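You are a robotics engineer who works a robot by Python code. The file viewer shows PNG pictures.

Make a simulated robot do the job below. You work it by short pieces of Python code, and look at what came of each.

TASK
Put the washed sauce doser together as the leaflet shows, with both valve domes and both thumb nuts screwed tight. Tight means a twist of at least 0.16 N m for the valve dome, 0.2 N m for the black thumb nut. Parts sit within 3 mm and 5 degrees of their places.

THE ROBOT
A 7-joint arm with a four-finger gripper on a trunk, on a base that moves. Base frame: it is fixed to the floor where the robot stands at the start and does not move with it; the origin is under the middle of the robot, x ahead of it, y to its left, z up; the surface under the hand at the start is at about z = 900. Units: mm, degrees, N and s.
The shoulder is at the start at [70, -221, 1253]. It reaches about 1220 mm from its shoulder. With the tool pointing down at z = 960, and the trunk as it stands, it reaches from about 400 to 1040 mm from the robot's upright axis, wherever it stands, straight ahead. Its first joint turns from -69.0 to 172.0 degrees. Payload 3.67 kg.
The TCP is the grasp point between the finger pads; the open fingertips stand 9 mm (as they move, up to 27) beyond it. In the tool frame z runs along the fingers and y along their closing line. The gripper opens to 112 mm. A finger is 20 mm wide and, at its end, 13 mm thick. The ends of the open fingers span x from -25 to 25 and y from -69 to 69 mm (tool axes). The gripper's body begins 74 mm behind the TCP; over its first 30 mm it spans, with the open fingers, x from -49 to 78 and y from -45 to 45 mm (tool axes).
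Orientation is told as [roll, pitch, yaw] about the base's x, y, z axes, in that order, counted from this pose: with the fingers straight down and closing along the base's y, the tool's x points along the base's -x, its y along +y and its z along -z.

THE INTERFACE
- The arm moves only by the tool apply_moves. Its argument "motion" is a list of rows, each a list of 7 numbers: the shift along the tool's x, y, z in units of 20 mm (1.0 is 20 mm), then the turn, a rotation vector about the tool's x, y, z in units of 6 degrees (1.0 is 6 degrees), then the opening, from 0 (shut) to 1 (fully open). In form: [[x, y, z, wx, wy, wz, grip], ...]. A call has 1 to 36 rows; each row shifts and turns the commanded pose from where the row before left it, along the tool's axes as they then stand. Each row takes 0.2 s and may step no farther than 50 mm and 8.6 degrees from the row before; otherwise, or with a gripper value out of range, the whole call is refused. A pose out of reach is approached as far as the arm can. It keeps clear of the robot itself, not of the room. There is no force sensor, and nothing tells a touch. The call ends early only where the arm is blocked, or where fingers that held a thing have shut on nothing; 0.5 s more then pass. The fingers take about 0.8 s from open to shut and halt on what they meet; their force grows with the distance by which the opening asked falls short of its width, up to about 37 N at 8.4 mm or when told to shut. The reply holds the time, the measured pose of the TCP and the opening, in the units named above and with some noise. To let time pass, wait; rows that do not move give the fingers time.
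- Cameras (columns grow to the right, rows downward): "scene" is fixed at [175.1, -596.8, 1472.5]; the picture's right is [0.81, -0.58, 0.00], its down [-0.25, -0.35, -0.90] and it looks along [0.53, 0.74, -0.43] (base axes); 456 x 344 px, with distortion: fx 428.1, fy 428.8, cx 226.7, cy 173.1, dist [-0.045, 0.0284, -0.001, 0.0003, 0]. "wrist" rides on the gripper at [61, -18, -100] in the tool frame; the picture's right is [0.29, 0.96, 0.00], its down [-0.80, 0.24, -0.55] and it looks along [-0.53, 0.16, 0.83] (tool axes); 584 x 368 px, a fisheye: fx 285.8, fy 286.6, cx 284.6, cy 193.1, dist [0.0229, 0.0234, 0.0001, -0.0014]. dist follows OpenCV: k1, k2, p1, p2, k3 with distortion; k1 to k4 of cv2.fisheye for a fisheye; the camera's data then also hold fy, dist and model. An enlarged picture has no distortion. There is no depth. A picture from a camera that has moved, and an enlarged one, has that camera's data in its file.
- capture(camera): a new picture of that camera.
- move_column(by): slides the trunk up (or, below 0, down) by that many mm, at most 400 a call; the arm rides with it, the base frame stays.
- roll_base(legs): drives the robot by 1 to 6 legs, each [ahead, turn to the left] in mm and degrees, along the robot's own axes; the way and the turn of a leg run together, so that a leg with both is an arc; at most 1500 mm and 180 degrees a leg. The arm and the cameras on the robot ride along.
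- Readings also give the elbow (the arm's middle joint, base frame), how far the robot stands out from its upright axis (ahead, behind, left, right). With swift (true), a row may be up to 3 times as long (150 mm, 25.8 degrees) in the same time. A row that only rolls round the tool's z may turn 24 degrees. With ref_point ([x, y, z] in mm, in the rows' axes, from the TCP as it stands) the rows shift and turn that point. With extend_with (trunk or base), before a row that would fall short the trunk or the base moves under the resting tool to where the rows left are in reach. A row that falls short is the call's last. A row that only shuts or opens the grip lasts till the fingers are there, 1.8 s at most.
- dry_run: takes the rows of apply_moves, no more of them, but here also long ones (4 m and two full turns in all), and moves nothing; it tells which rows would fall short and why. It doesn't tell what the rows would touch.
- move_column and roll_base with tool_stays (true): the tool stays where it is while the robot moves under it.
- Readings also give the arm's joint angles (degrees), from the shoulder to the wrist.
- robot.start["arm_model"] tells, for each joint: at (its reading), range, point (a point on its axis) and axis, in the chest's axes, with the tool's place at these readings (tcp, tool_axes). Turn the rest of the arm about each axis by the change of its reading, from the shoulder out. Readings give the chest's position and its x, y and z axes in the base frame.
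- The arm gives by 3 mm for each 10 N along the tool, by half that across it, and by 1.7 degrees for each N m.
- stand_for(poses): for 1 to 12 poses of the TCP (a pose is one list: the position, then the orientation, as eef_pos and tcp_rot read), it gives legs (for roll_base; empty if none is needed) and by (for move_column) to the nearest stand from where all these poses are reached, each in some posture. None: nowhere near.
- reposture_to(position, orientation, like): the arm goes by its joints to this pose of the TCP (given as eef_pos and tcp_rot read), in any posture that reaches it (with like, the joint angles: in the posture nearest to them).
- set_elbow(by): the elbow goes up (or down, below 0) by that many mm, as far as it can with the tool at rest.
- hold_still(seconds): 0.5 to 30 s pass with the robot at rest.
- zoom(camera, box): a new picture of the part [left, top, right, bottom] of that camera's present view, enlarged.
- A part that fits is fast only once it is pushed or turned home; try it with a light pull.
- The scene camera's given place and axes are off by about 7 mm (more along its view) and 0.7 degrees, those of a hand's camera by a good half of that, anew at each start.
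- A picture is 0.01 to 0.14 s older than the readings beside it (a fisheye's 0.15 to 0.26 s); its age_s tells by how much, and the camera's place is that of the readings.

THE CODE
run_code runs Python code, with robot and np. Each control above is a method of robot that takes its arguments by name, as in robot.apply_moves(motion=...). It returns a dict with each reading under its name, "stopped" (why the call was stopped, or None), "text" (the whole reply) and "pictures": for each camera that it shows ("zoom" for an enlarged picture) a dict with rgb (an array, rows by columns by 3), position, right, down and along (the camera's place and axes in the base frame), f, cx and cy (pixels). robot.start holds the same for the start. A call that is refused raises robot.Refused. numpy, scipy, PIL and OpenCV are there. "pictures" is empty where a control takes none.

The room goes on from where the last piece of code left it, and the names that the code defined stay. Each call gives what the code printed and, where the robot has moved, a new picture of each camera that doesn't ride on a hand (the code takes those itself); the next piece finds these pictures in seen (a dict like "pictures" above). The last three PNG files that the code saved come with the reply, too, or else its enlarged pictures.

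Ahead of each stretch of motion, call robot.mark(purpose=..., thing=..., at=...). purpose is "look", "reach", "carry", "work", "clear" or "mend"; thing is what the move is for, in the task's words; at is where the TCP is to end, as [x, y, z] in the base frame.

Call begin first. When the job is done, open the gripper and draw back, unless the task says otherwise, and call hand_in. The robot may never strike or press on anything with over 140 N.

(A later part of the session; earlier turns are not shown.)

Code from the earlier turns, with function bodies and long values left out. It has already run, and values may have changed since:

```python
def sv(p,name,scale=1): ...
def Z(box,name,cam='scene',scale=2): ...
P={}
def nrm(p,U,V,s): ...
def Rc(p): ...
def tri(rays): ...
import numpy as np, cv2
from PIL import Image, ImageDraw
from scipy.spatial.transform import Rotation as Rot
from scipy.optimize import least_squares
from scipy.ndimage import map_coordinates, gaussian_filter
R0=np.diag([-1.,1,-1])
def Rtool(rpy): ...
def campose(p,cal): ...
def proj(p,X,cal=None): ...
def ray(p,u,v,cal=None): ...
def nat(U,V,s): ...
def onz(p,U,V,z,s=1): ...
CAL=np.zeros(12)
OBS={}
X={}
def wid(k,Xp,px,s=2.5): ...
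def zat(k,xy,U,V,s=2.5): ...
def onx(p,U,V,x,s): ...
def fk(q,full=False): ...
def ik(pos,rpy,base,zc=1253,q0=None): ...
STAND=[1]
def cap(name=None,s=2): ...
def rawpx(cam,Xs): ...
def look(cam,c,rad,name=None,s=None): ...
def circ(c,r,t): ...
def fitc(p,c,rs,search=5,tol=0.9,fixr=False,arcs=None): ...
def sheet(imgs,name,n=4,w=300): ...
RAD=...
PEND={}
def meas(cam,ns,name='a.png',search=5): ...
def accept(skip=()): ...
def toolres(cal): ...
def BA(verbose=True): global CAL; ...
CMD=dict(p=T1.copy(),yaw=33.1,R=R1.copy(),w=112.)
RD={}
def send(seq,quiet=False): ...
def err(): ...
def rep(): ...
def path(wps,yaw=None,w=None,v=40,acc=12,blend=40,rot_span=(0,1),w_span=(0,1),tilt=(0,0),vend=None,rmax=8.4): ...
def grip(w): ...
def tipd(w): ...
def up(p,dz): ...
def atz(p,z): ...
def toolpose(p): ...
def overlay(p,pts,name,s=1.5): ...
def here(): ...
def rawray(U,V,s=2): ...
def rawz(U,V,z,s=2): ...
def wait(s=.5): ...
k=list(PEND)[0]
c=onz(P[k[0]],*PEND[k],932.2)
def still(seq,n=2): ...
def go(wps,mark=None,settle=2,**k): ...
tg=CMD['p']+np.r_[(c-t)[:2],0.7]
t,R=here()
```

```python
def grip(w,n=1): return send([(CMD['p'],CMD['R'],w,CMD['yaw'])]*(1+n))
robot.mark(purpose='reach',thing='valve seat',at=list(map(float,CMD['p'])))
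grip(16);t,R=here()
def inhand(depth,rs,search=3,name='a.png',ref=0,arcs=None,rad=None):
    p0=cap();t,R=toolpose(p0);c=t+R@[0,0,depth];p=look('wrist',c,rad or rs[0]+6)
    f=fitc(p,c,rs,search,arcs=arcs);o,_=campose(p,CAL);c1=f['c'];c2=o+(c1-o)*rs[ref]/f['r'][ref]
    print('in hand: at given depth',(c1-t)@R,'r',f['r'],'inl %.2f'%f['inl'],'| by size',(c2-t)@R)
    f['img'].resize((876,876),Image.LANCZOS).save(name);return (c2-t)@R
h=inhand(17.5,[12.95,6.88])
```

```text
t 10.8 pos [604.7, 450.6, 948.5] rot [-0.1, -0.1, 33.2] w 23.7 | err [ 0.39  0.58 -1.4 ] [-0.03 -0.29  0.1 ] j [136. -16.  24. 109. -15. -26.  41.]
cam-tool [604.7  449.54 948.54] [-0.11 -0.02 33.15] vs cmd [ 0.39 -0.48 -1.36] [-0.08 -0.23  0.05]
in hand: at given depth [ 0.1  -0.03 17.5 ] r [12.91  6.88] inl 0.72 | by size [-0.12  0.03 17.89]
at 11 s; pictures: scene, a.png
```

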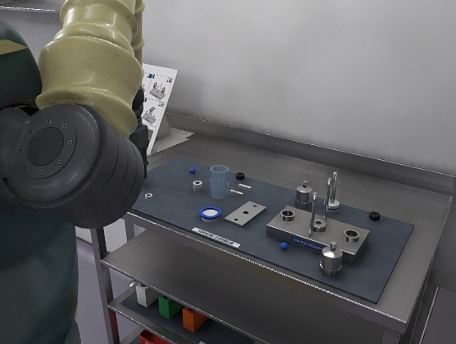

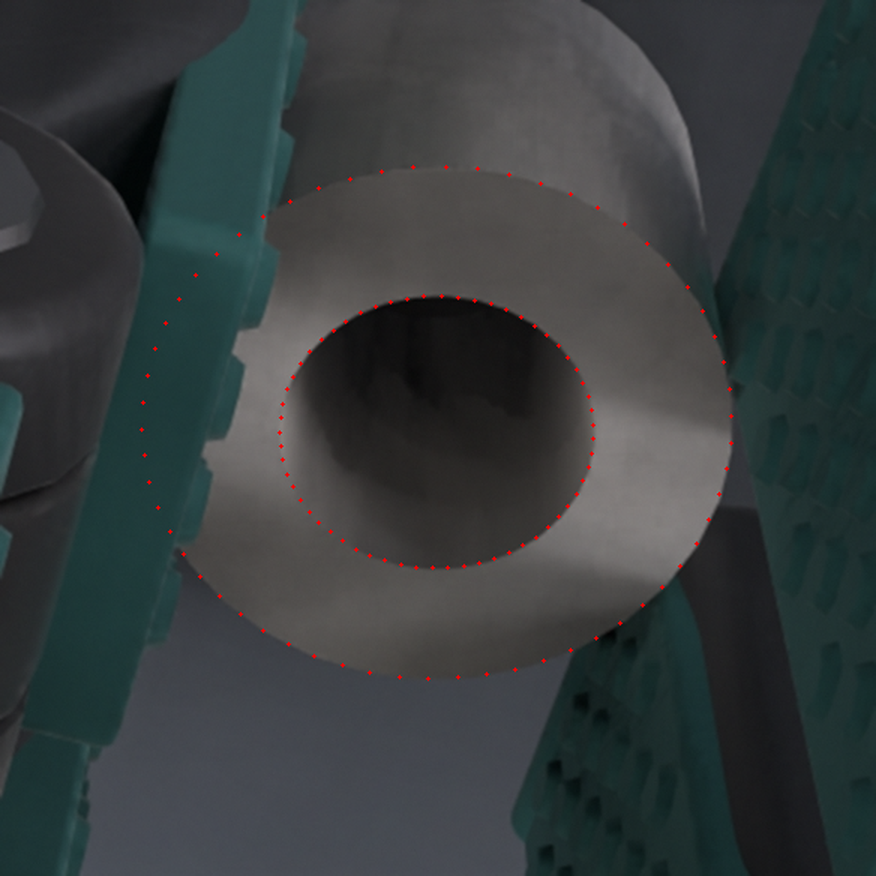

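```python
go([atz(CMD['p'],1060),atz(X['sockL'],1060),atz(X['sockL'],1017)],('carry','valve seat'),blend=60,tilt=(0,.15),yaw=30)
t,R=here();cap('b.png');RAD['sockL']=RAD['sockR']=[17.0,13.35]
h=inhand(17.7,[12.93,6.88],name='c.png')
meas('wrist',['sockL','boss','sockR','domeA','plF','plC','nutB','piston'],'a.png',3)
```

```text
t 15.1 pos [803.4, 25.0, 1016.8] rot [0.1, 0.0, 29.7] w 23.7 | err [ 0.86 -1.35 -0.2 ] [ 0.09 -0.1  -0.3 ] j [151.  21.  -9. 126. -33. -25.  16.]
cam-tool [ 803.88   24.41 1017.06] [ 0.02  0.18 29.87] vs cmd [ 1.34 -1.94  0.06] [-0.07  0.02 -0.13]
in hand: at given depth [-0.06  0.03 17.7 ] r [12.92  6.9 ] inl 0.69 | by size [-0.09  0.04 17.76]
sockL [802.85  25.41 951.25] d [ 0.31 -0.95] r [16.83 13.27] rms 0.05 inl 0.41
boss [830.95 -47.09 952.33] d [ 0.31 -0.79] r [6.94] rms 0.01 inl 1.01
sockR [ 858.9  -119.65  951.25] d [ 0.45 -0.55] r [16.93 13.31] rms 0.05 inl 0.76
domeA [917.93  85.76 978.17] d [-0.18 -1.17] r [5.47] rms 0.03 inl 1.01
plF [796.64 144.43 918.  ] d [-2.16  1.55] r [4.92] rms 0.09 inl 0.34
plC [758.93 128.93 918.01] d [ 0.11 -1.24] r [7.14] rms 0.03 inl 1.01
nutB [1011.25  -70.85  925.28] d [-0.14 -0.82] r [4.26] rms 0.03 inl 1.01
piston [ 959.15   28.54 1016.14] d [-1.07  2.24] r [4.02] rms 0.10 inl 0.43
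at 15 s; pictures: scene, b.png, c.png, a.png
```

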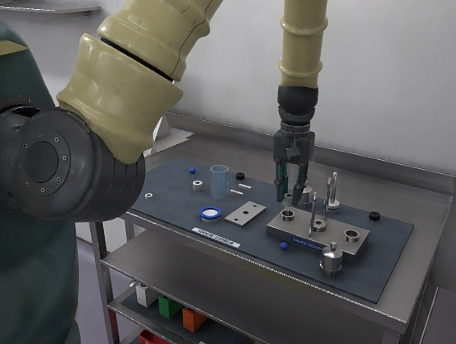

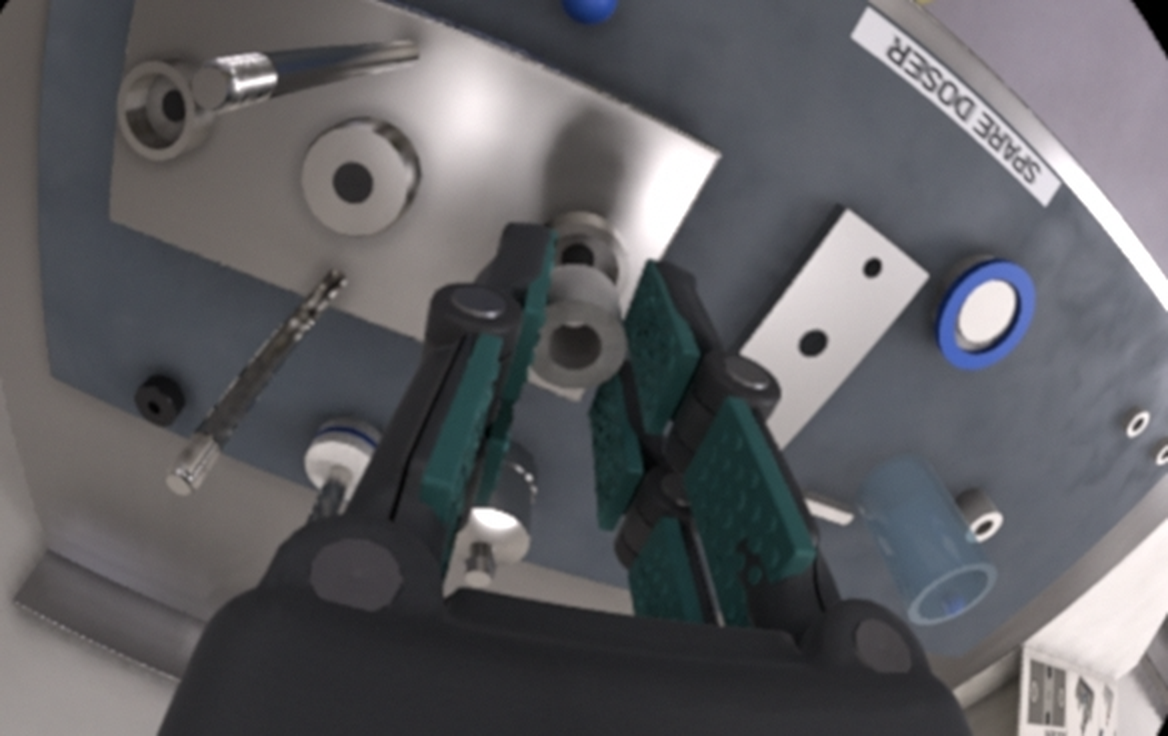

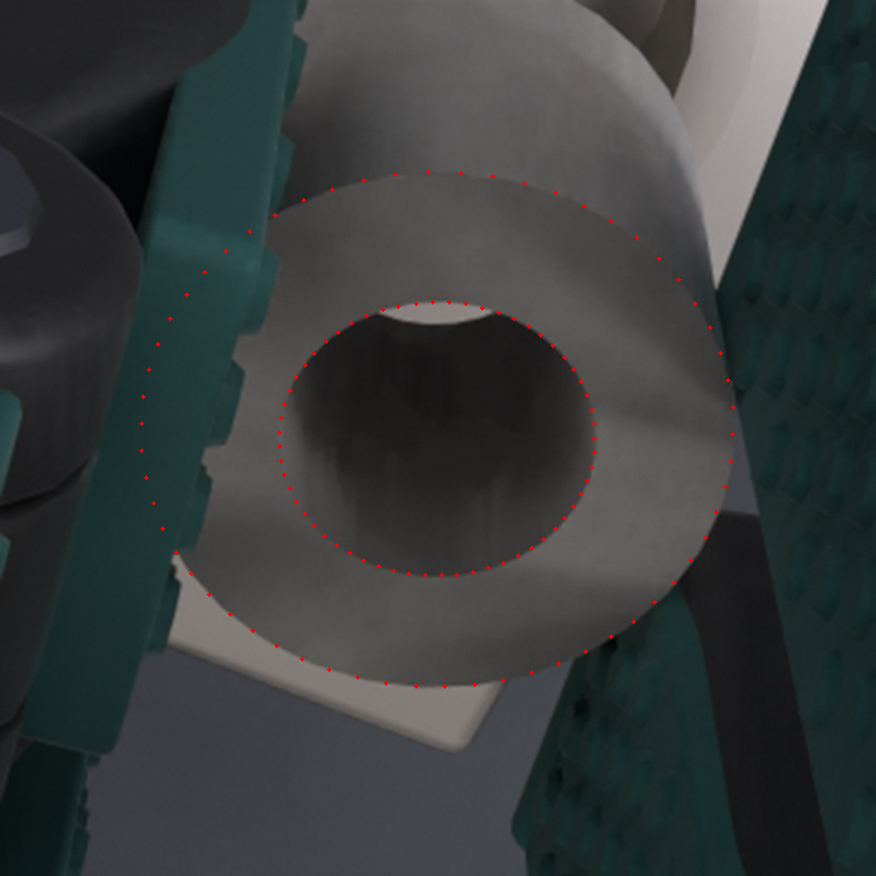

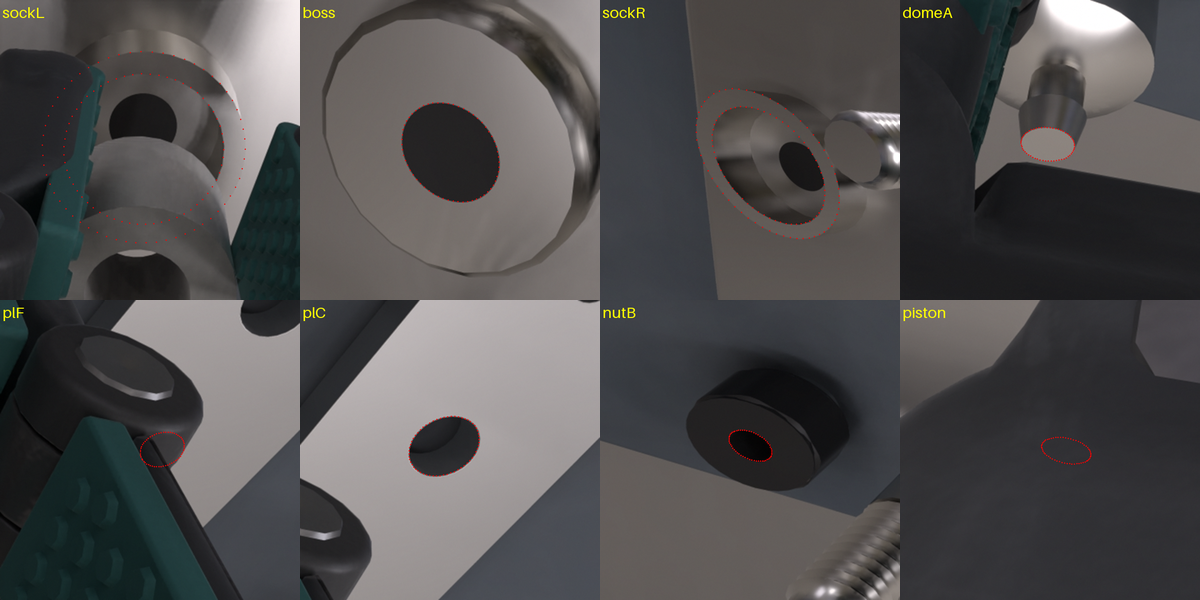

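```python
accept(skip=['plF','piston'])
for n,uv in [('rodN',(208,86)),('rodF',(179,485))]: X[n]=rawz(*uv,1048);print(X[n])
meas('wrist',['rodN','rodF','plN','gasket','tube','seatB'],'a.png',2);accept()
ST=BA(['sockL','sockR','boss','rodN','rodF','seatB','domeA','domeB','ballA','ballB','bc1']);print(ST)
def locate(ns,search=2.5,name='a.png',quiet=True):
    import io,contextlib
    PEND.clear();imgs=[];obs=[]
    for n in ns:
        try: p=look('wrist',X[n],RAD[n][0]+search+3)
        except Exception: continue
        try: f=fitc(p,X[n],RAD[n],search)
        except Exception: continue
        ok=f['inl']>.55 and f['rms']<.075 and abs(f['r']-RAD[n]).max()<.35
        ImageDraw.Draw(f['img']).text((5,5),n+('' if ok else ' X'),fill=(255,255,0),font_size=30);imgs.append(f['img'])
        if ok: k=f"w{STAND[0]}_{n}";P[k]=p;uv=tuple(proj(p,f['c'])[0]);PEND[(k,n)]=uv;obs.append((n,ray(p,*uv)))
    if name: sheet(imgs,name)
    t,R=toolpose(cap())
    def res(x):
        dR=Rot.from_rotvec(np.radians(x[3:])).as_matrix()
        return np.concatenate([np.cross(X[n]-(t+x[:3]+dR@(o-t)),dR@d)/.08 for n,(o,d) in obs]+[x[:3]/[1.5,1.5,.8],x[3:]/.07])
    s=least_squares(res,np.zeros(6),loss='soft_l1');dR=Rot.from_rotvec(np.radians(s.x[3:])).as_matrix()
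    t2,R2=t+s.x[:3],dR@R
    print('located',t2,Rot.from_matrix(R2@R0).as_euler('xyz',degrees=True),'corr',s.x,'vs cmd',t2-CMD['p'],'vs read',t2-RD['eef_pos'],[n for n,_ in obs],'max res %.2f'%(np.abs(s.fun[:-6]).max()*.08 if obs else 0))
    return t2,R2
RAD['domeA']=RAD['domeB']=[5.5];RAD['plC']=[7.15];RAD['plN']=RAD['plF']=[4.7];RAD['boss']=[6.95];RAD['gasket']=[28.0];RAD['tube']=[25,19.85]
t,R=locate(['boss','sockR','plC','nutB','rodN','rodF'],name=None)
sh=atz(X['sockL'],X['sockL'][2]+3)-(t+R@[0,0,41]);print(sh)
go([CMD['p']+sh],('carry','valve seat'),tilt=(0,.05),acc=5)
t,R=locate(['boss','sockR','plC','nutB','rodN','rodF']);print(X['sockL']-(t+R@[0,0,41]))
look('scene',up(X['sockL'],10),35,'b.png');
```

```text
[ 791.73  -62.42 1048.  ]
[ 869.39  -31.9  1048.  ]
rodN [ 791.87  -62.03 1048.  ] d [0.15 0.39] r [3.] rms 0.04 inl 0.70
rodF [ 869.85  -31.92 1048.  ] d [ 0.46 -0.02] r [2.99] rms 0.02 inl 1.01
plN [719.02 116.23 918.01] d [ 0.26 -1.11] r [4.76] rms 0.03 inl 1.01
gasket [682.65 176.06 923.1 ] d [ 0.17 -1.32] r [27.91] rms 0.05 inl 1.01
tube [767.81 257.86 988.16] d [ 0.11 -1.92] r [24.83 19.73] rms 0.06 inl 1.00
seatB [733.38 315.9  932.18] d [ 0.07 -1.97] r [12.97  6.83] rms 0.04 inl 1.00
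  big ('w1_seatA', 'seatA') [0.   0.69]
cal [ 1.32  2.88 -2.21 -0.18  0.07 -0.31 -0.71 -3.66 -9.1  -0.43 -0.46  0.36] 
sd [1.59 1.12 1.49 0.06 0.08 0.06 0.26 0.27 0.43 0.08 0.07 0.08] cost 33.48312284296452 141
ballA [778.98 420.76 918.02] [0.82 1.12 0.83]
ballB [739.01 -34.71 918.01] [0.69 0.62 0.83]
bc1 [743.32  31.47 938.32] [0.65 0.64 0.81]
boss [830.73 -46.33 952.05] [0.71 0.6  0.76]
domeA [918.05  86.73 978.02] [0.72 0.64 0.73]
domeB [ 766.   -145.51  978.01] [0.71 0.64 0.74]
rodF [ 869.92  -31.27 1047.78] [0.74 0.61 0.66]
rodN [ 791.68  -61.44 1047.77] [0.66 0.59 0.66]
seatB [733.28 317.96 932.02] [0.64 0.74 0.76]
sockL [802.69  26.41 950.9 ] [0.66 0.59 0.75]
sockR [ 858.65 -119.08  950.87] [0.79 0.65 0.75]
{0: array([-0.04, -0.11,  0.55, -0.  ,  0.02,  0.01]), 1: array([ 0.42,  0.24, -0.06,  0.02, -0.03, -0.04]), 2: array([-0.05, -0.79, -0.6 , -0.04, -0.01,  0.05]), 7: array([-0.32,  0.72,  0.14,  0.03, -0.  , -0.03])}
located [ 803.58   25.17 1017.24] [ 0.05  0.17 29.84] corr [-0.3   0.76  0.18  0.03 -0.   -0.04] vs cmd [ 1.04 -1.19  0.24] vs read [0.18 0.17 0.44] ['boss', 'sockR', 'plC', 'nutB', 'rodN', 'rodF'] max res 0.03
[ -0.77   1.27 -22.34]
t 16.4 pos [802.2, 26.2, 994.6] rot [0.1, 0.0, 29.7] w 23.7 | err [ 0.43 -1.42 -0.06] [ 0.09 -0.   -0.3 ] j [148.  20.  -9. 126. -34. -22.  16.]
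located [802.58  26.87 995.42] [ 0.05  0.12 29.84] corr [ 0.53  1.   -0.88 -0.1   0.1  -0.  ] vs cmd [ 0.82 -0.76  0.76] vs read [0.38 0.67 0.82] ['boss', 'sockR', 'plC', 'nutB', 'rodF'] max res 0.04
[ 0.2  -0.45 -3.52]
at 16 s; pictures: scene, a.png, b.png
```

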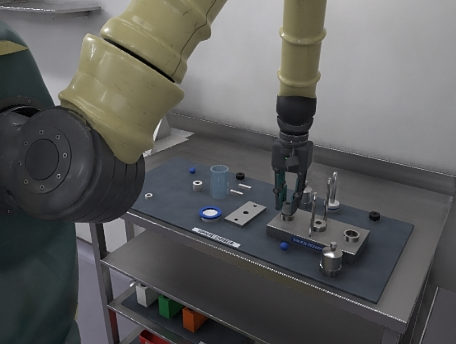

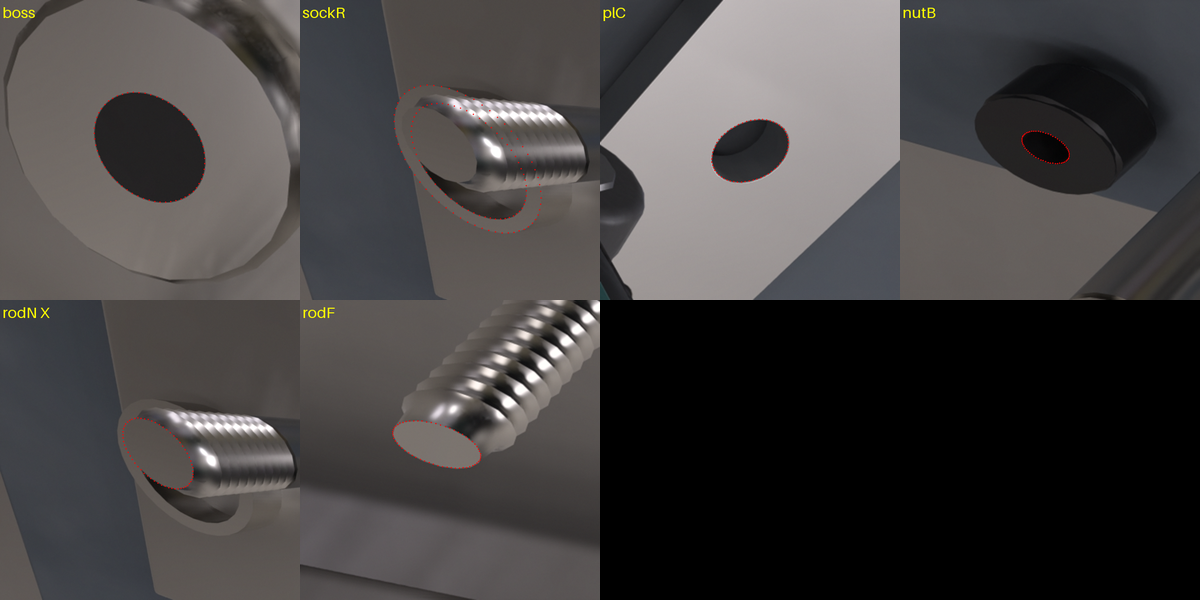

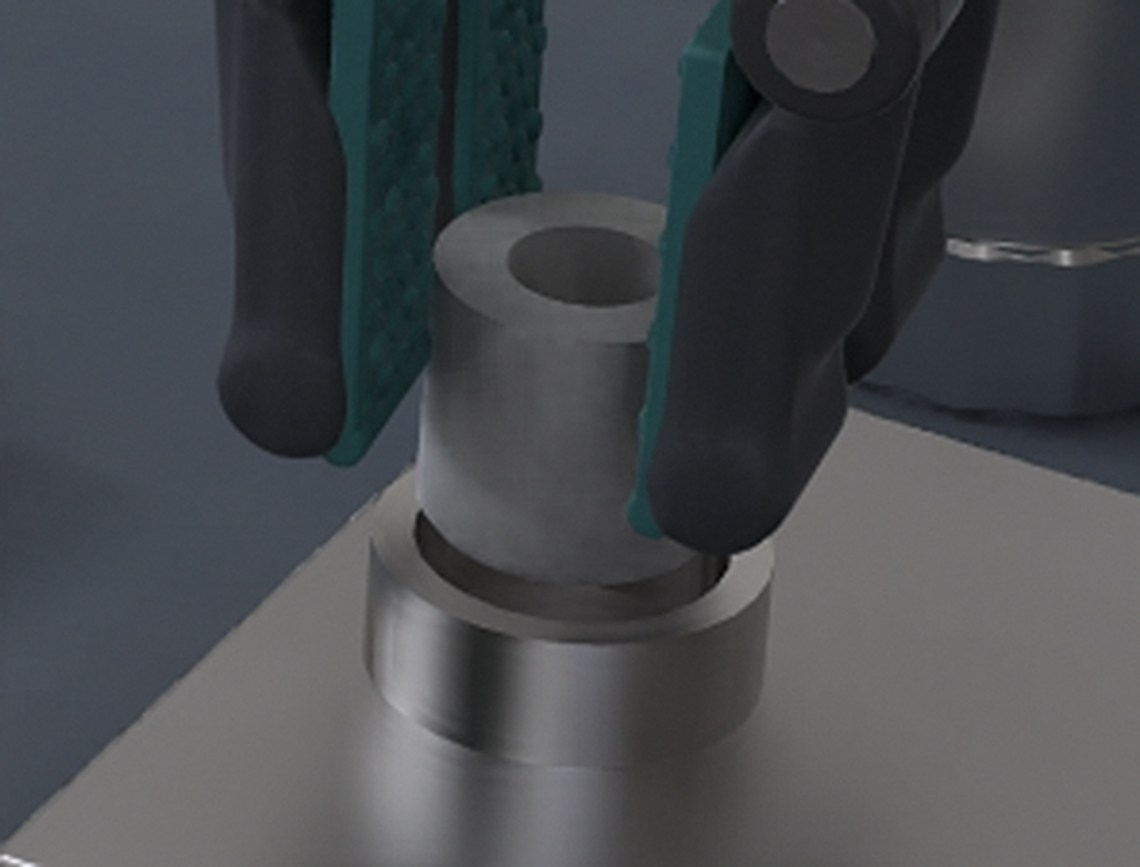

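```python
accept()
a=CMD['p']+[.2,-.4,-2]
go([a,up(a,-14.1)],('carry','valve seat'),acc=3,v=4,blend=1,settle=1)
go([up(CMD['p'],-3)],('work','valve seat'),acc=3,v=2)
t,R=locate(['boss','sockR','plC','nutB','rodN','rodF'],name=None);h=inhand(17.7,[12.93,6.88],name='c.png');print('seat top',t+R@h)
look('scene',up(X['sockL'],10),35,'b.png');
```

```text
t 17.7 pos [804.5, 26.7, 979.8] rot [0.0, -0.1, 29.8] w 23.7 | err [ 2.53 -0.52  1.24] [ 0.05 -0.09 -0.2 ] j [147.  20.  -9. 126. -34. -21.  16.]
t 18.6 pos [804.4, 26.7, 979.8] rot [-0.1, -0.1, 29.8] w 23.7 | err [ 2.43 -0.52  4.24] [-0.04 -0.14 -0.2 ] j [147.  20.  -9. 126. -34. -21.  16.]
located [802.85  26.56 980.94] [-0.08 -0.04 29.84] corr [0.01 0.78 0.14 0.01 0.05 0.02] vs cmd [ 0.89 -0.66  5.38] vs read [-1.55 -0.14  1.14] ['boss', 'plC', 'nutB', 'rodN', 'rodF'] max res 0.02
in hand: at given depth [-0.06  0.02 17.7 ] r [12.95  6.9 ] inl 0.69 | by size [ 0.03 -0.01 17.53]
seat top [802.86  26.52 963.41]
at 19 s; pictures: scene, c.png, b.png
```

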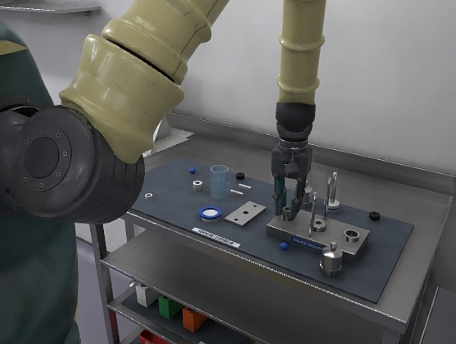

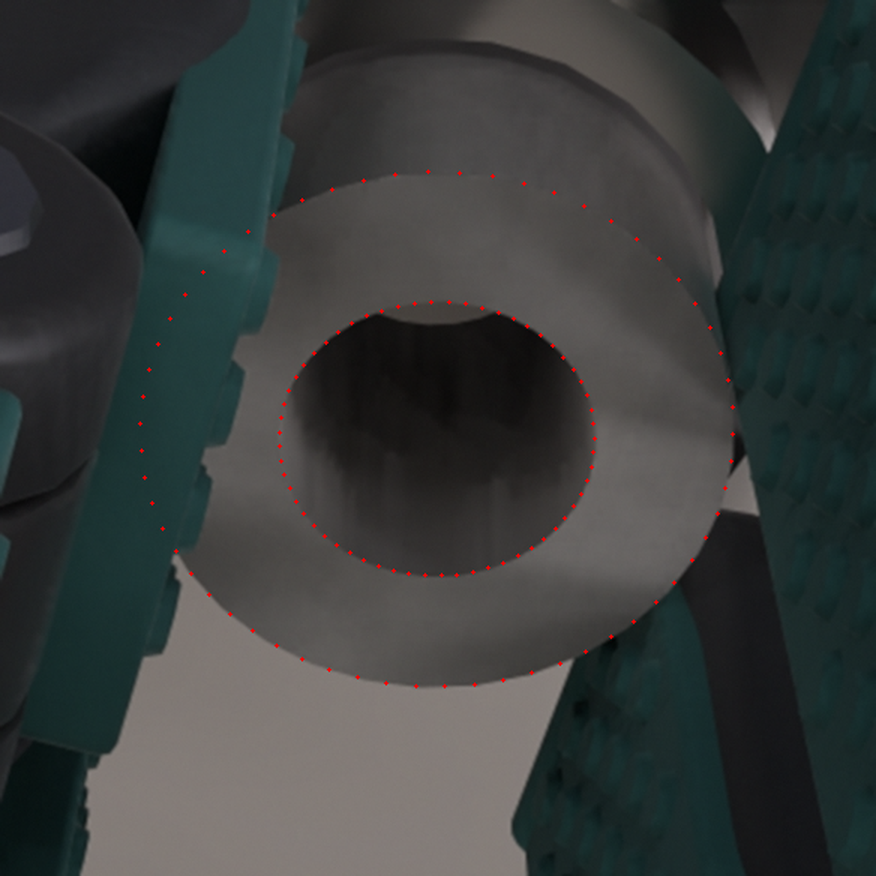

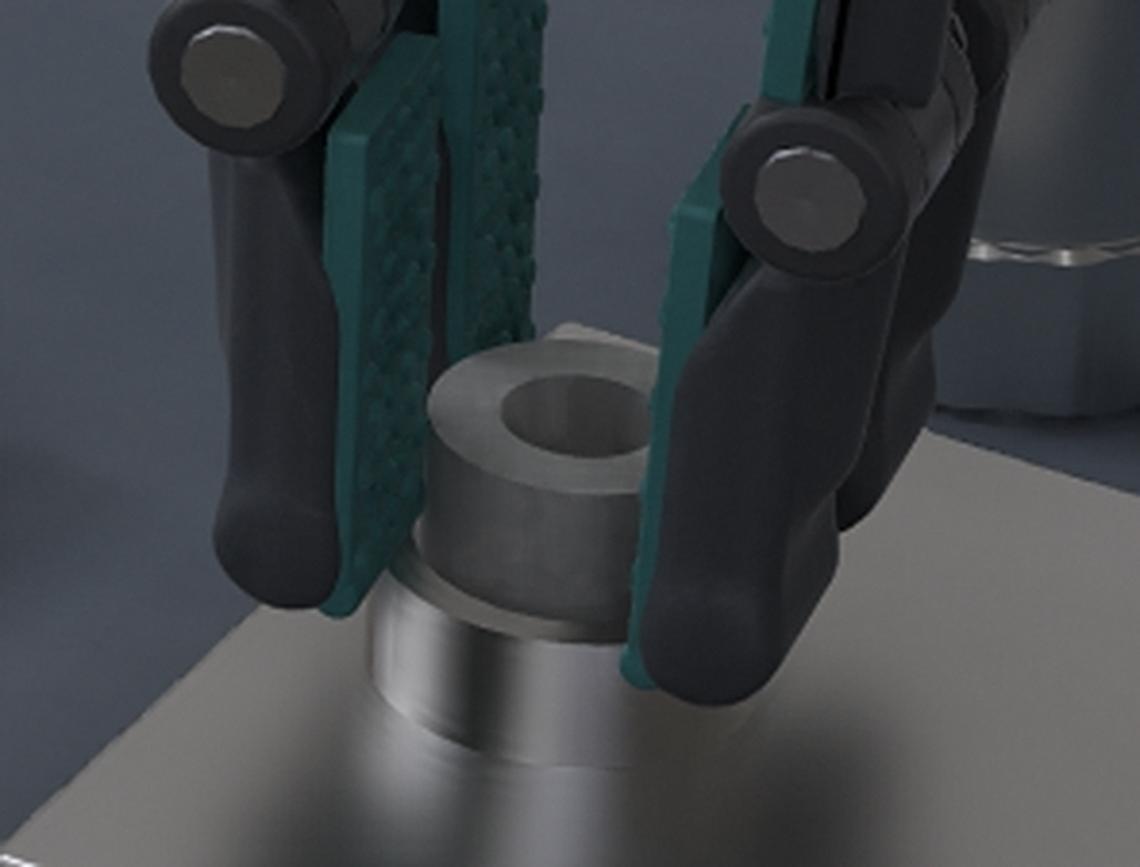

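```python
PEND.clear()
def zfit(p,xy,z0,rs,search=1.5,arcs=None):
    f=fitc(p,atz(xy,z0),rs,search,arcs=arcs);uv=proj(p,f['c'])[0];o,d=ray(p,*uv);tt=((np.array(xy[:2])-o[:2])@d[:2])/(d[:2]@d[:2]);q=o+tt*d
    print('zfit',q,'side',np.linalg.norm(q[:2]-xy[:2]).round(2),'r',f['r'],'inl %.2f'%f['inl']);return q,f['img']
im=[zfit(P['w7_sockR'],X['sockR'],939,[6.0])[1],zfit(P['w7_sockL'],X['sockL'],939,[6.0])[1],zfit(P['w1'],X['sockR'],939,[6.0])[1]]
im.append(zfit(P['s6'],X['sockR'],939,[17.0],arcs=[[(130,300)]])[1])
im.append(zfit(P['s2'],X['tube'],908,[25.0],arcs=[[(150,320)]])[1])
im.append(zfit(P['s1'],X['ring2'],908,[10.0],arcs=[[(160,330)]])[1])
sheet(im,'a.png',3,400)
print('mat at plate corner',zat('s3',X['pc2'],713,642),X['pc2'])
```

```text
zfit [ 858.47 -119.29  940.01] side 0.29 r [5.93] inl 0.78
zfit [803.28  25.88 937.93] side 0.79 r [5.94] inl 0.67
zfit [ 858.76 -119.24  938.9 ] side 0.19 r [5.77] inl 0.81
zfit [ 858.62 -119.03  938.55] side 0.06 r [16.9] inl 0.47
zfit [767.4  260.01 908.17] side 0.4 r [24.48] inl 0.51
zfit [600.44 357.58 908.07] side 0.03 r [9.99] inl 0.80
mat at plate corner 908.6026748193924 [714.39  87.41 917.92]
at 19 s; pictures: a.png
```

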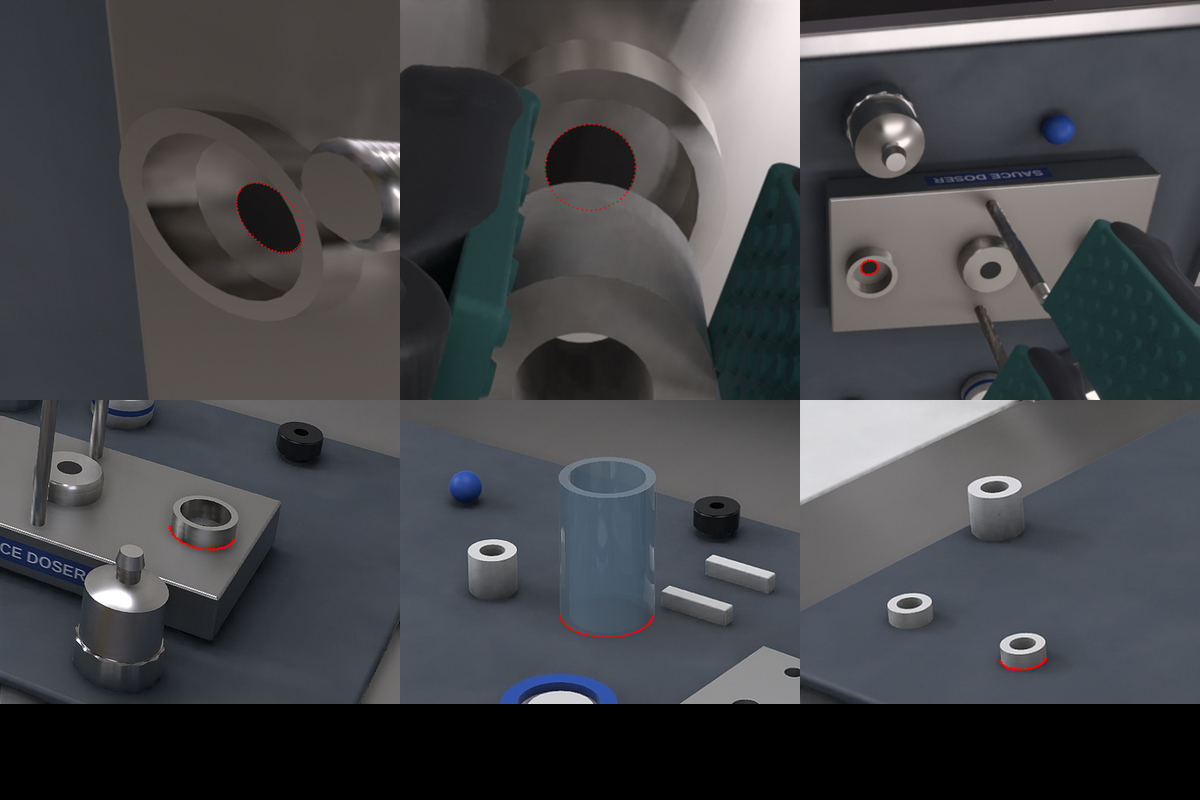

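```python
print(RD['text'])
g=16/112
for a in (60,120,150,-120,-180): print(a,robot.dry_run(motion=[[0,0,0,0,0,a/6,g]])['text'])
def dry(poses):
    rows=[];p,R=CMD['p'],CMD['R']
    for q,y in poses:
        Rn=Rtool([0,0,y]);rows.append([*map(float,R.T@(np.array(q)-p)/20),*map(float,np.degrees(Rot.from_matrix(R.T@Rn).as_rotvec())/6),.3]);p,R=np.array(q),Rn
    print(robot.dry_run(motion=rows)['text'])
dry([(up(CMD['p'],70),30),(atz(X['seatB'],1040),-40),(atz(X['seatB'],950),-40)])
dry([(up(CMD['p'],70),30),(atz(X['seatB'],1040),90),(atz(X['seatB'],950),90)])
```

```text
time: 18.6
eef_pos: [804.4, 26.7, 979.8]
tcp_rot: [-0.1, -0.1, 29.8]
grip_width: 23.7
joint angles: [146.6, 19.8, -9.1, 125.7, -33.6, -20.6, 16.4]
elbow: [649.3, -100.2, 1640.9]
joints allow a turn about the tool's z of: [240.0, -220.0]
trunk travel left (down, up): [-701.0, 139.0]
robot x, y, heading: [125.6, 33.9, 33.1]
stands out: [627.0, 280.0, 300.0, 480.0]
chest position: [122.8, 35.5, 1253.3]
chest axes: [[0.8374, 0.5466, 0.0004], [-0.5466, 0.8374, 0.0002], [-0.0003, -0.0004, 1.0]]
60 every row is in reach
120 every row is in reach
150 every row is in reach
-120 every row is in reach
-180 every row is in reach
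every row is in reach
every row is in reach
at 19 s; pictures: scene
```

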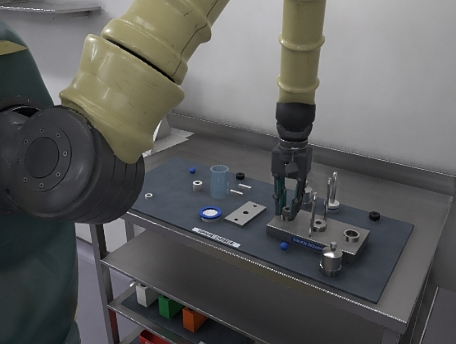

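```python
def chain(*parts):
    sv_=dict(CMD);seq=[]
    for wps,k in parts:
        s=path(wps,**k);seq+=s;q,Rn,w,y=s[-1];CMD.update(p=q,R=Rn,w=w,yaw=y)
    CMD.update(sv_);return seq
def mk(pu,th,at): robot.mark(purpose=pu,thing=th,at=[round(float(a),1) for a in at])
def release(w,thing,dz=0):
    q=up(CMD['p'],dz);mk('clear',thing,q)
    send(([(q,CMD['R'],CMD['w'],CMD['yaw'])] if dz else [])+[(q,CMD['R'],w,CMD['yaw'])])
TL=(0,.1)
release(40,'valve seat',4)
tg=up(X['seatB'],17)-[.5,-.6,0]
go([atz(CMD['p'],1055),atz(tg,1055),tg],('reach','valve seat'),yaw=-50,rot_span=(.1,.75),blend=35,tilt=TL,vend=8)
t,R=locate(['ring2','ring1','gasket','tube','nutA','plC']);cap('b.png');h=inhand(17,[12.93,6.88],name='c.png')
```

```text
t 19.5 pos [803.8, 27.3, 979.3] rot [0.0, -0.1, 29.8] w 40.5 | err [ 1.83  0.08 -0.26] [ 0.05 -0.09 -0.2 ] j [147.  20.  -9. 126. -34. -20.  16.]
t 23.7 pos [734.9, 318.5, 948.9] rot [-0.1, 0.1, -50.0] w 40.5 | err [ 2.12 -0.06 -0.12] [0.01 0.04 0.  ] j [137. -14.   4. 113.  17. -24.  80.]
located [733.78 318.29 949.29] [ -0.21   0.08 -49.98] corr [0.25 1.   0.54 0.02 0.05 0.1 ] vs cmd [ 1.   -0.27  0.27] vs read [-1.12 -0.21  0.39] ['gasket', 'plC'] max res 0.08
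in hand: at given depth [ 0.12 -0.86 17.  ] r [12.95  6.89] inl 0.72 | by size [ 0.22 -0.89 16.83]
at 24 s; pictures: scene, a.png, b.png, c.png
```

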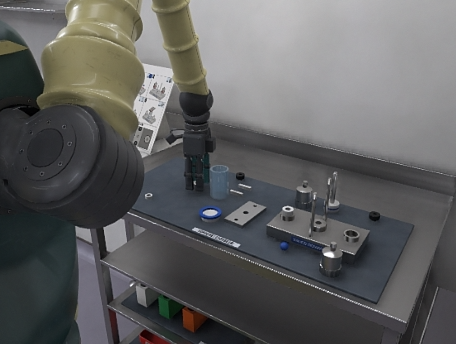

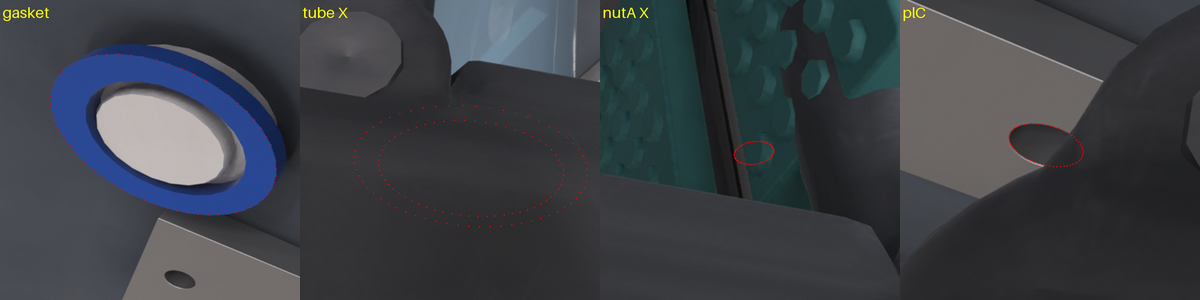

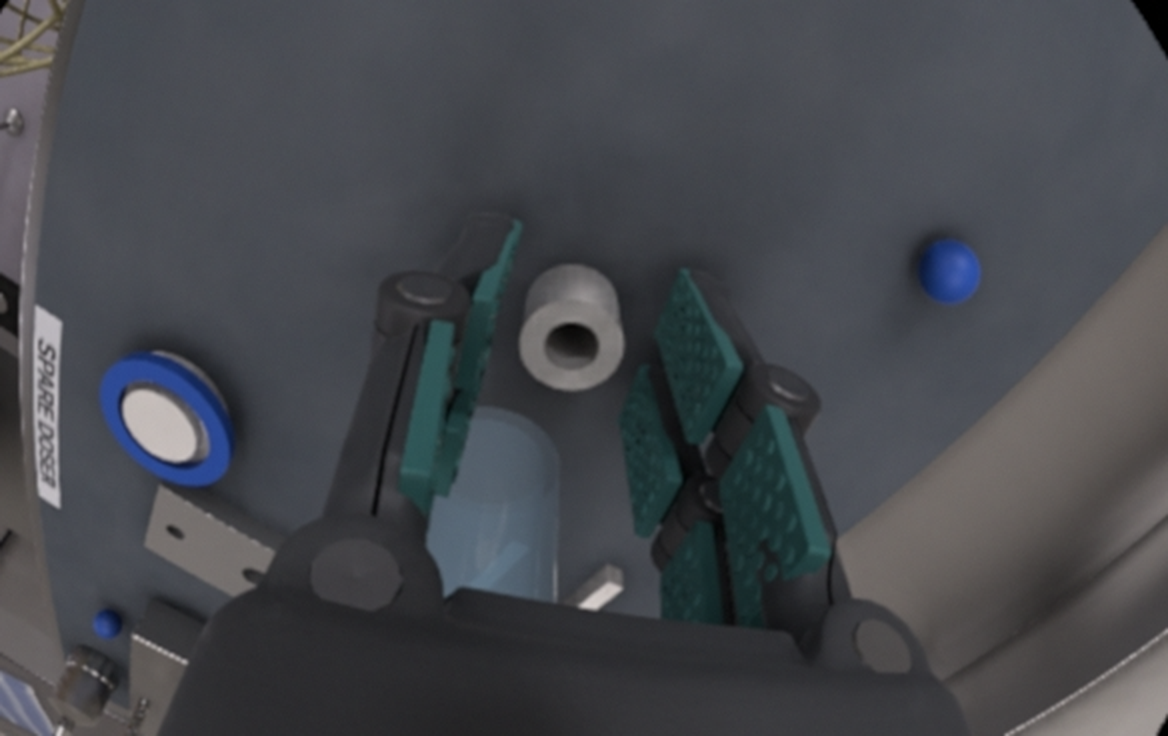

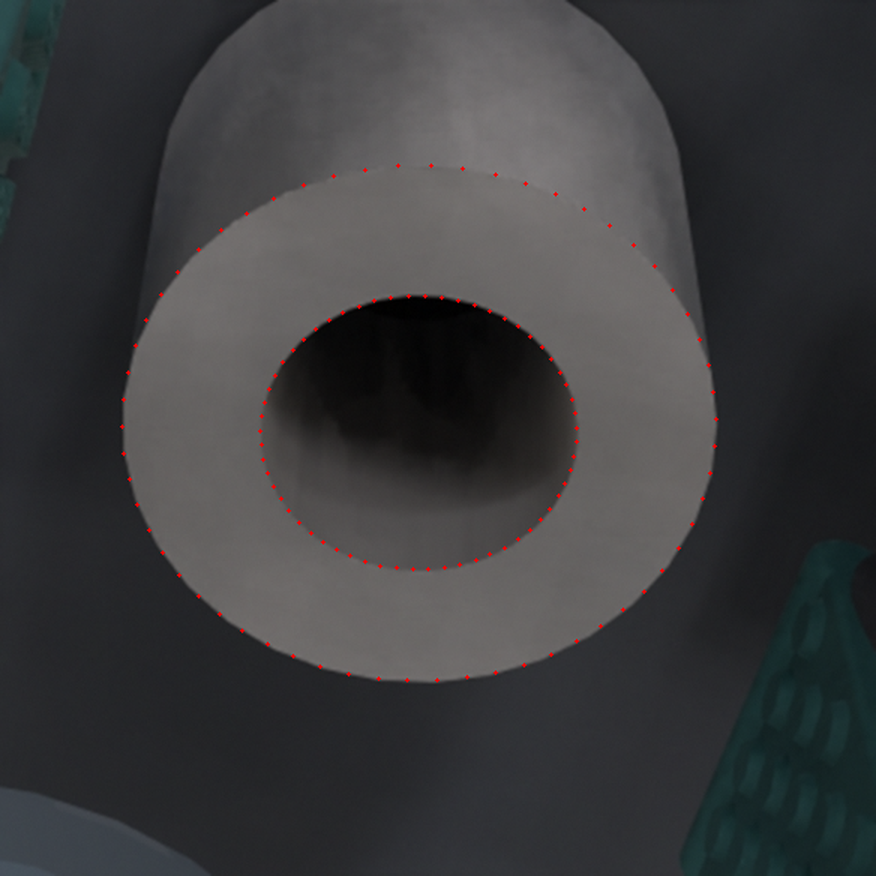

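```python
PEND.clear()
def ballfit(cam,c,r=9.5,name=None):
    p=look(cam,c,r+7);a=gaussian_filter(p['rgb'].astype(float),(1.5,1.5,0));m=((a[...,2]+2)/(a[...,0]+a[...,1]+4)*2>1.65).astype(np.uint8)
    cs,_=cv2.findContours(m,cv2.RETR_EXTERNAL,cv2.CHAIN_APPROX_NONE);k=max(cs,key=len)[::3,0]
    o,_=campose(p,CAL);D=np.array([ray(p,u,v)[1] for u,v in k])
    def res(x):
        v=x-o;L=np.linalg.norm(v);return (np.arccos(np.clip(D@v/L,-1,1))-np.arcsin(r/L))*np.linalg.norm(c-o)
    s=least_squares(res,c,loss='soft_l1',f_scale=.3);s=least_squares(res,s.x,loss='cauchy',f_scale=.06)
    if name:
        im=Image.fromarray(p['rgb']);d=ImageDraw.Draw(im)
        for (u,v),e in zip(k,s.fun): d.point((u,v),fill=(255,0,0) if abs(e)<.15 else (255,255,0))
        im.save(name)
    return s.x,p
b,p=ballfit('wrist',X['ballA'],name='c.png');t0_,R0_=toolpose(p);bw=t+R@((b-t0_)@R0_);ow=t+R@((campose(p,CAL)[0]-t0_)@R0_);print(bw,tri([(ow,bw-ow),ray(P['s2'],*OBS[('s2','ballA')])]),X['ballA'])
mk('reach','valve seat',CMD['p']);grip(16,0)
tg=up(X['sockR'],41+6)-[1,-.9,0]
go([atz(CMD['p'],1125),atz(tg,1125),tg],('carry','valve seat'),yaw=21,rot_span=(.15,.8),blend=60,tilt=TL,vend=8)
t,R=locate(['boss','domeB','nutB','rodN','rodF','plC','piston']);h=inhand(17,[12.93,6.88],name='x.png');print(X['sockR']-(t+R@[0,0,41]))
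look('scene',up(X['sockR'],10),35,'b.png');
```

```text
[780.   421.14 915.84] (array([778.38, 420.02, 918.3 ]), [np.float64(0.2091911437259236), np.float64(0.2091911437259136)]) [778.98 420.76 918.02]
t 24.6 pos [734.6, 318.9, 948.7] rot [-0.1, 0.1, -50.0] w 23.5 | err [ 1.82  0.34 -0.32] [0.01 0.04 0.  ] j [137. -14.   4. 113.  17. -24.  80.]
t 30.2 pos [858.3, -117.7, 997.4] rot [0.1, 0.2, 21.0] w 23.5 | err [ 0.65  0.48 -0.47] [ 0.02  0.12 -0.  ] j [155.  32. -22. 121. -38. -28.  12.]
located [ 858.22 -119.24  998.21] [ 0.14  0.29 21.05] corr [ 0.34  0.22 -0.43  0.04  0.08  0.09] vs cmd [ 0.56 -1.06  0.35] vs read [-0.08 -1.54  0.81] ['boss', 'domeB', 'nutB', 'rodN', 'plC'] max res 0.34
in hand: at given depth [ 0.04  0.   17.  ] r [12.94  6.91] inl 0.68 | by size [ 0.09 -0.01 16.92]
[ 0.67  0.14 -6.35]
at 30 s; pictures: scene, a.png, x.png, b.png
```

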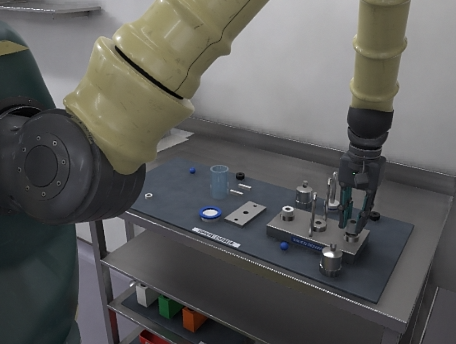

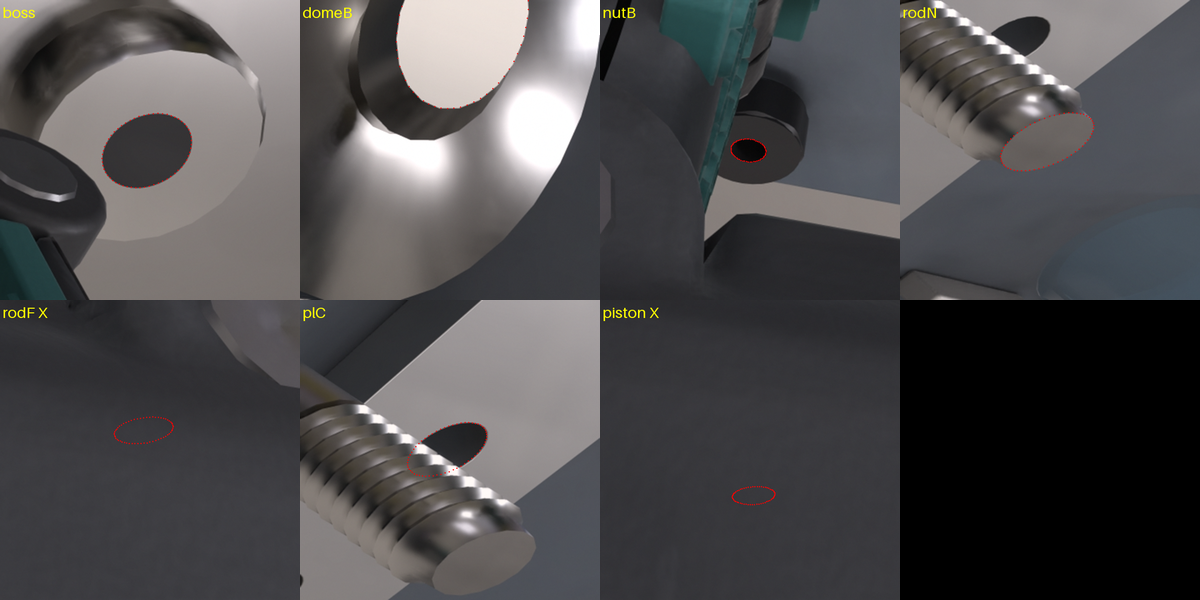

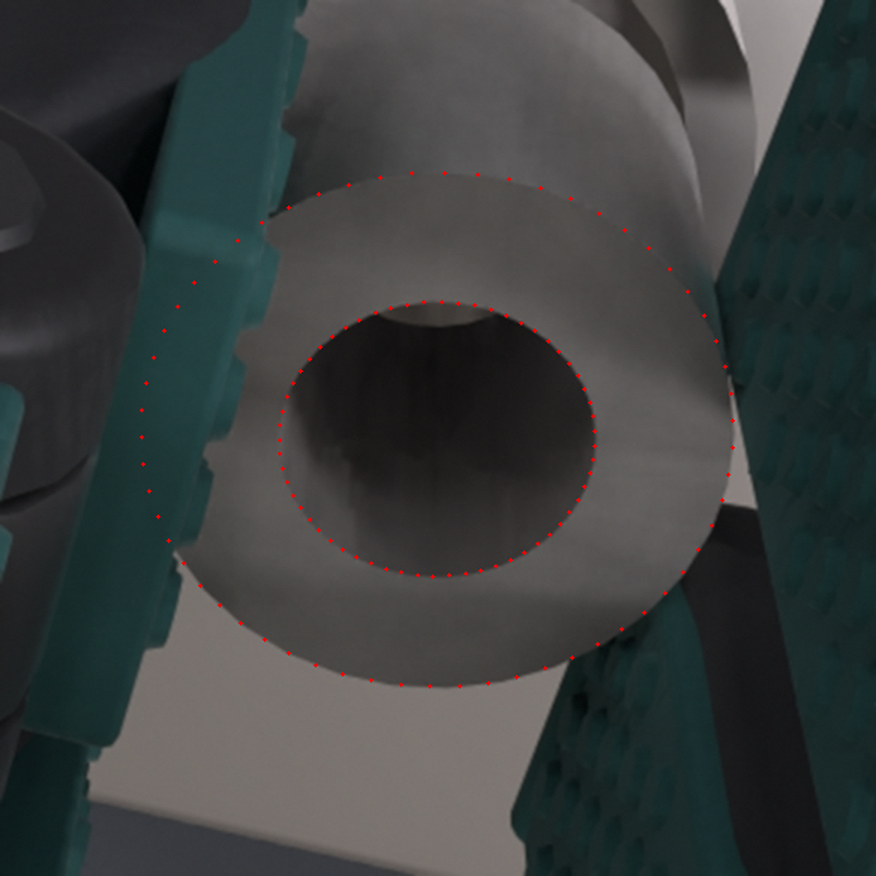

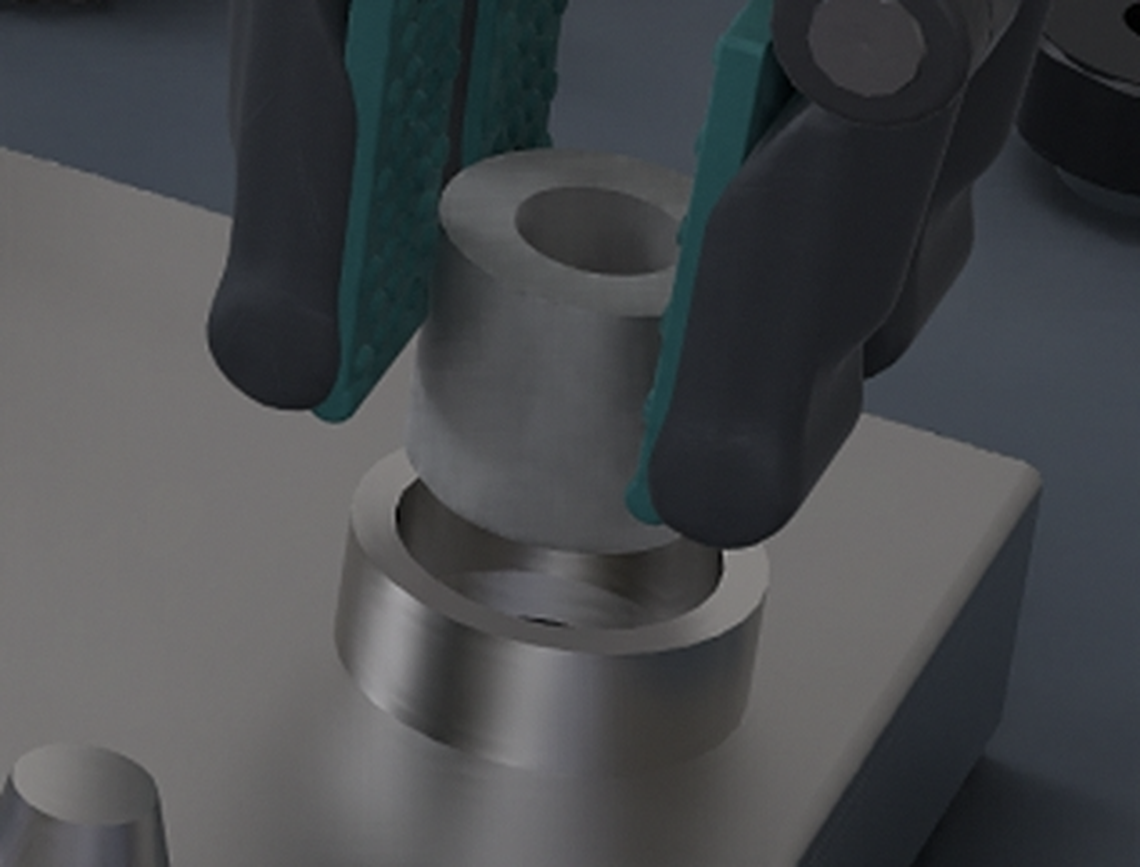

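```python
accept(skip=['plC']);ST=BA(['sockR','boss','sockL','rodN','rodF','domeB'])
t,R=locate(['boss','domeB','nutB','rodN'],name=None);PEND.clear();sh=X['sockR']-(t+R@[0,0,41]);print(sh)
assert np.abs(sh[:2]).max()<1.2
a=CMD['p']+[sh[0],sh[1],-3]
go([a,up(a,sh[2]+3-12-3)],('carry','valve seat'),acc=3,v=4,blend=1,tilt=TL)
t,R=locate(['boss','domeB','nutB','rodN','plC','plN'],name=None);PEND.clear();h=inhand(17,[12.93,6.88],name='c.png');print('seat top',t+R@h)
look('scene',up(X['sockR'],10),35,'b.png');
```

```text
big ('s1', 'seatA') [-0.42 -0.08]
  big ('s4', 'rodN') [-0.48  0.06]
  big ('w1_seatA', 'seatA') [0.05 0.7 ]
  big ('w7_plC', 'plC') [0.05 0.31]
cal [-0.16  1.46 -2.66 -0.25  0.14 -0.27 -0.63 -3.28 -9.11 -0.27 -0.48  0.37] 
sd [1.47 1.   1.41 0.05 0.08 0.06 0.25 0.25 0.43 0.07 0.06 0.08] cost 58.90978074122896 159
boss [830.3  -46.63 952.25] [0.55 0.49 0.65]
domeB [ 765.8  -145.46  978.11] [0.57 0.51 0.62]
rodF [ 870.12  -31.21 1047.83] [0.6  0.5  0.57]
rodN [ 791.31  -61.05 1047.81] [0.52 0.49 0.56]
sockL [802.18  25.88 951.19] [0.52 0.5  0.66]
sockR [ 858.29 -119.34  951.12] [0.62 0.53 0.65]
located [ 857.85 -119.48  998.57] [ 0.09  0.25 21.03] corr [-0.02 -0.02 -0.07 -0.    0.03  0.08] vs cmd [ 0.2 -1.3  0.7] vs read [-0.45 -1.78  1.17] ['boss', 'domeB', 'nutB', 'rodN'] max res 0.04
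[ 0.63  0.14 -6.45]
t 32.1 pos [859.9, -118.5, 979.3] rot [-0.2, 0.3, 21.0] w 23.5 | err [ 1.61 -0.46  2.88] [-0.29  0.11  0.  ] j [152.  32. -22. 121. -38. -26.  12.]
located [ 857.99 -118.92  980.36] [-0.13  0.2  21.07] corr [-1.05 -0.72 -0.2  -0.08  0.01  0.06] vs cmd [-0.3  -0.89  3.95] vs read [-1.91 -0.42  1.06] ['boss', 'nutB', 'rodN', 'plC', 'plN'] max res 0.05
in hand: at given depth [ 0.07  0.01 17.  ] r [12.93  6.9 ] inl 0.68 | by size [ 0.07  0.01 16.99]
seat top [ 857.88 -119.    963.37]
at 32 s; pictures: scene, c.png, b.png
```

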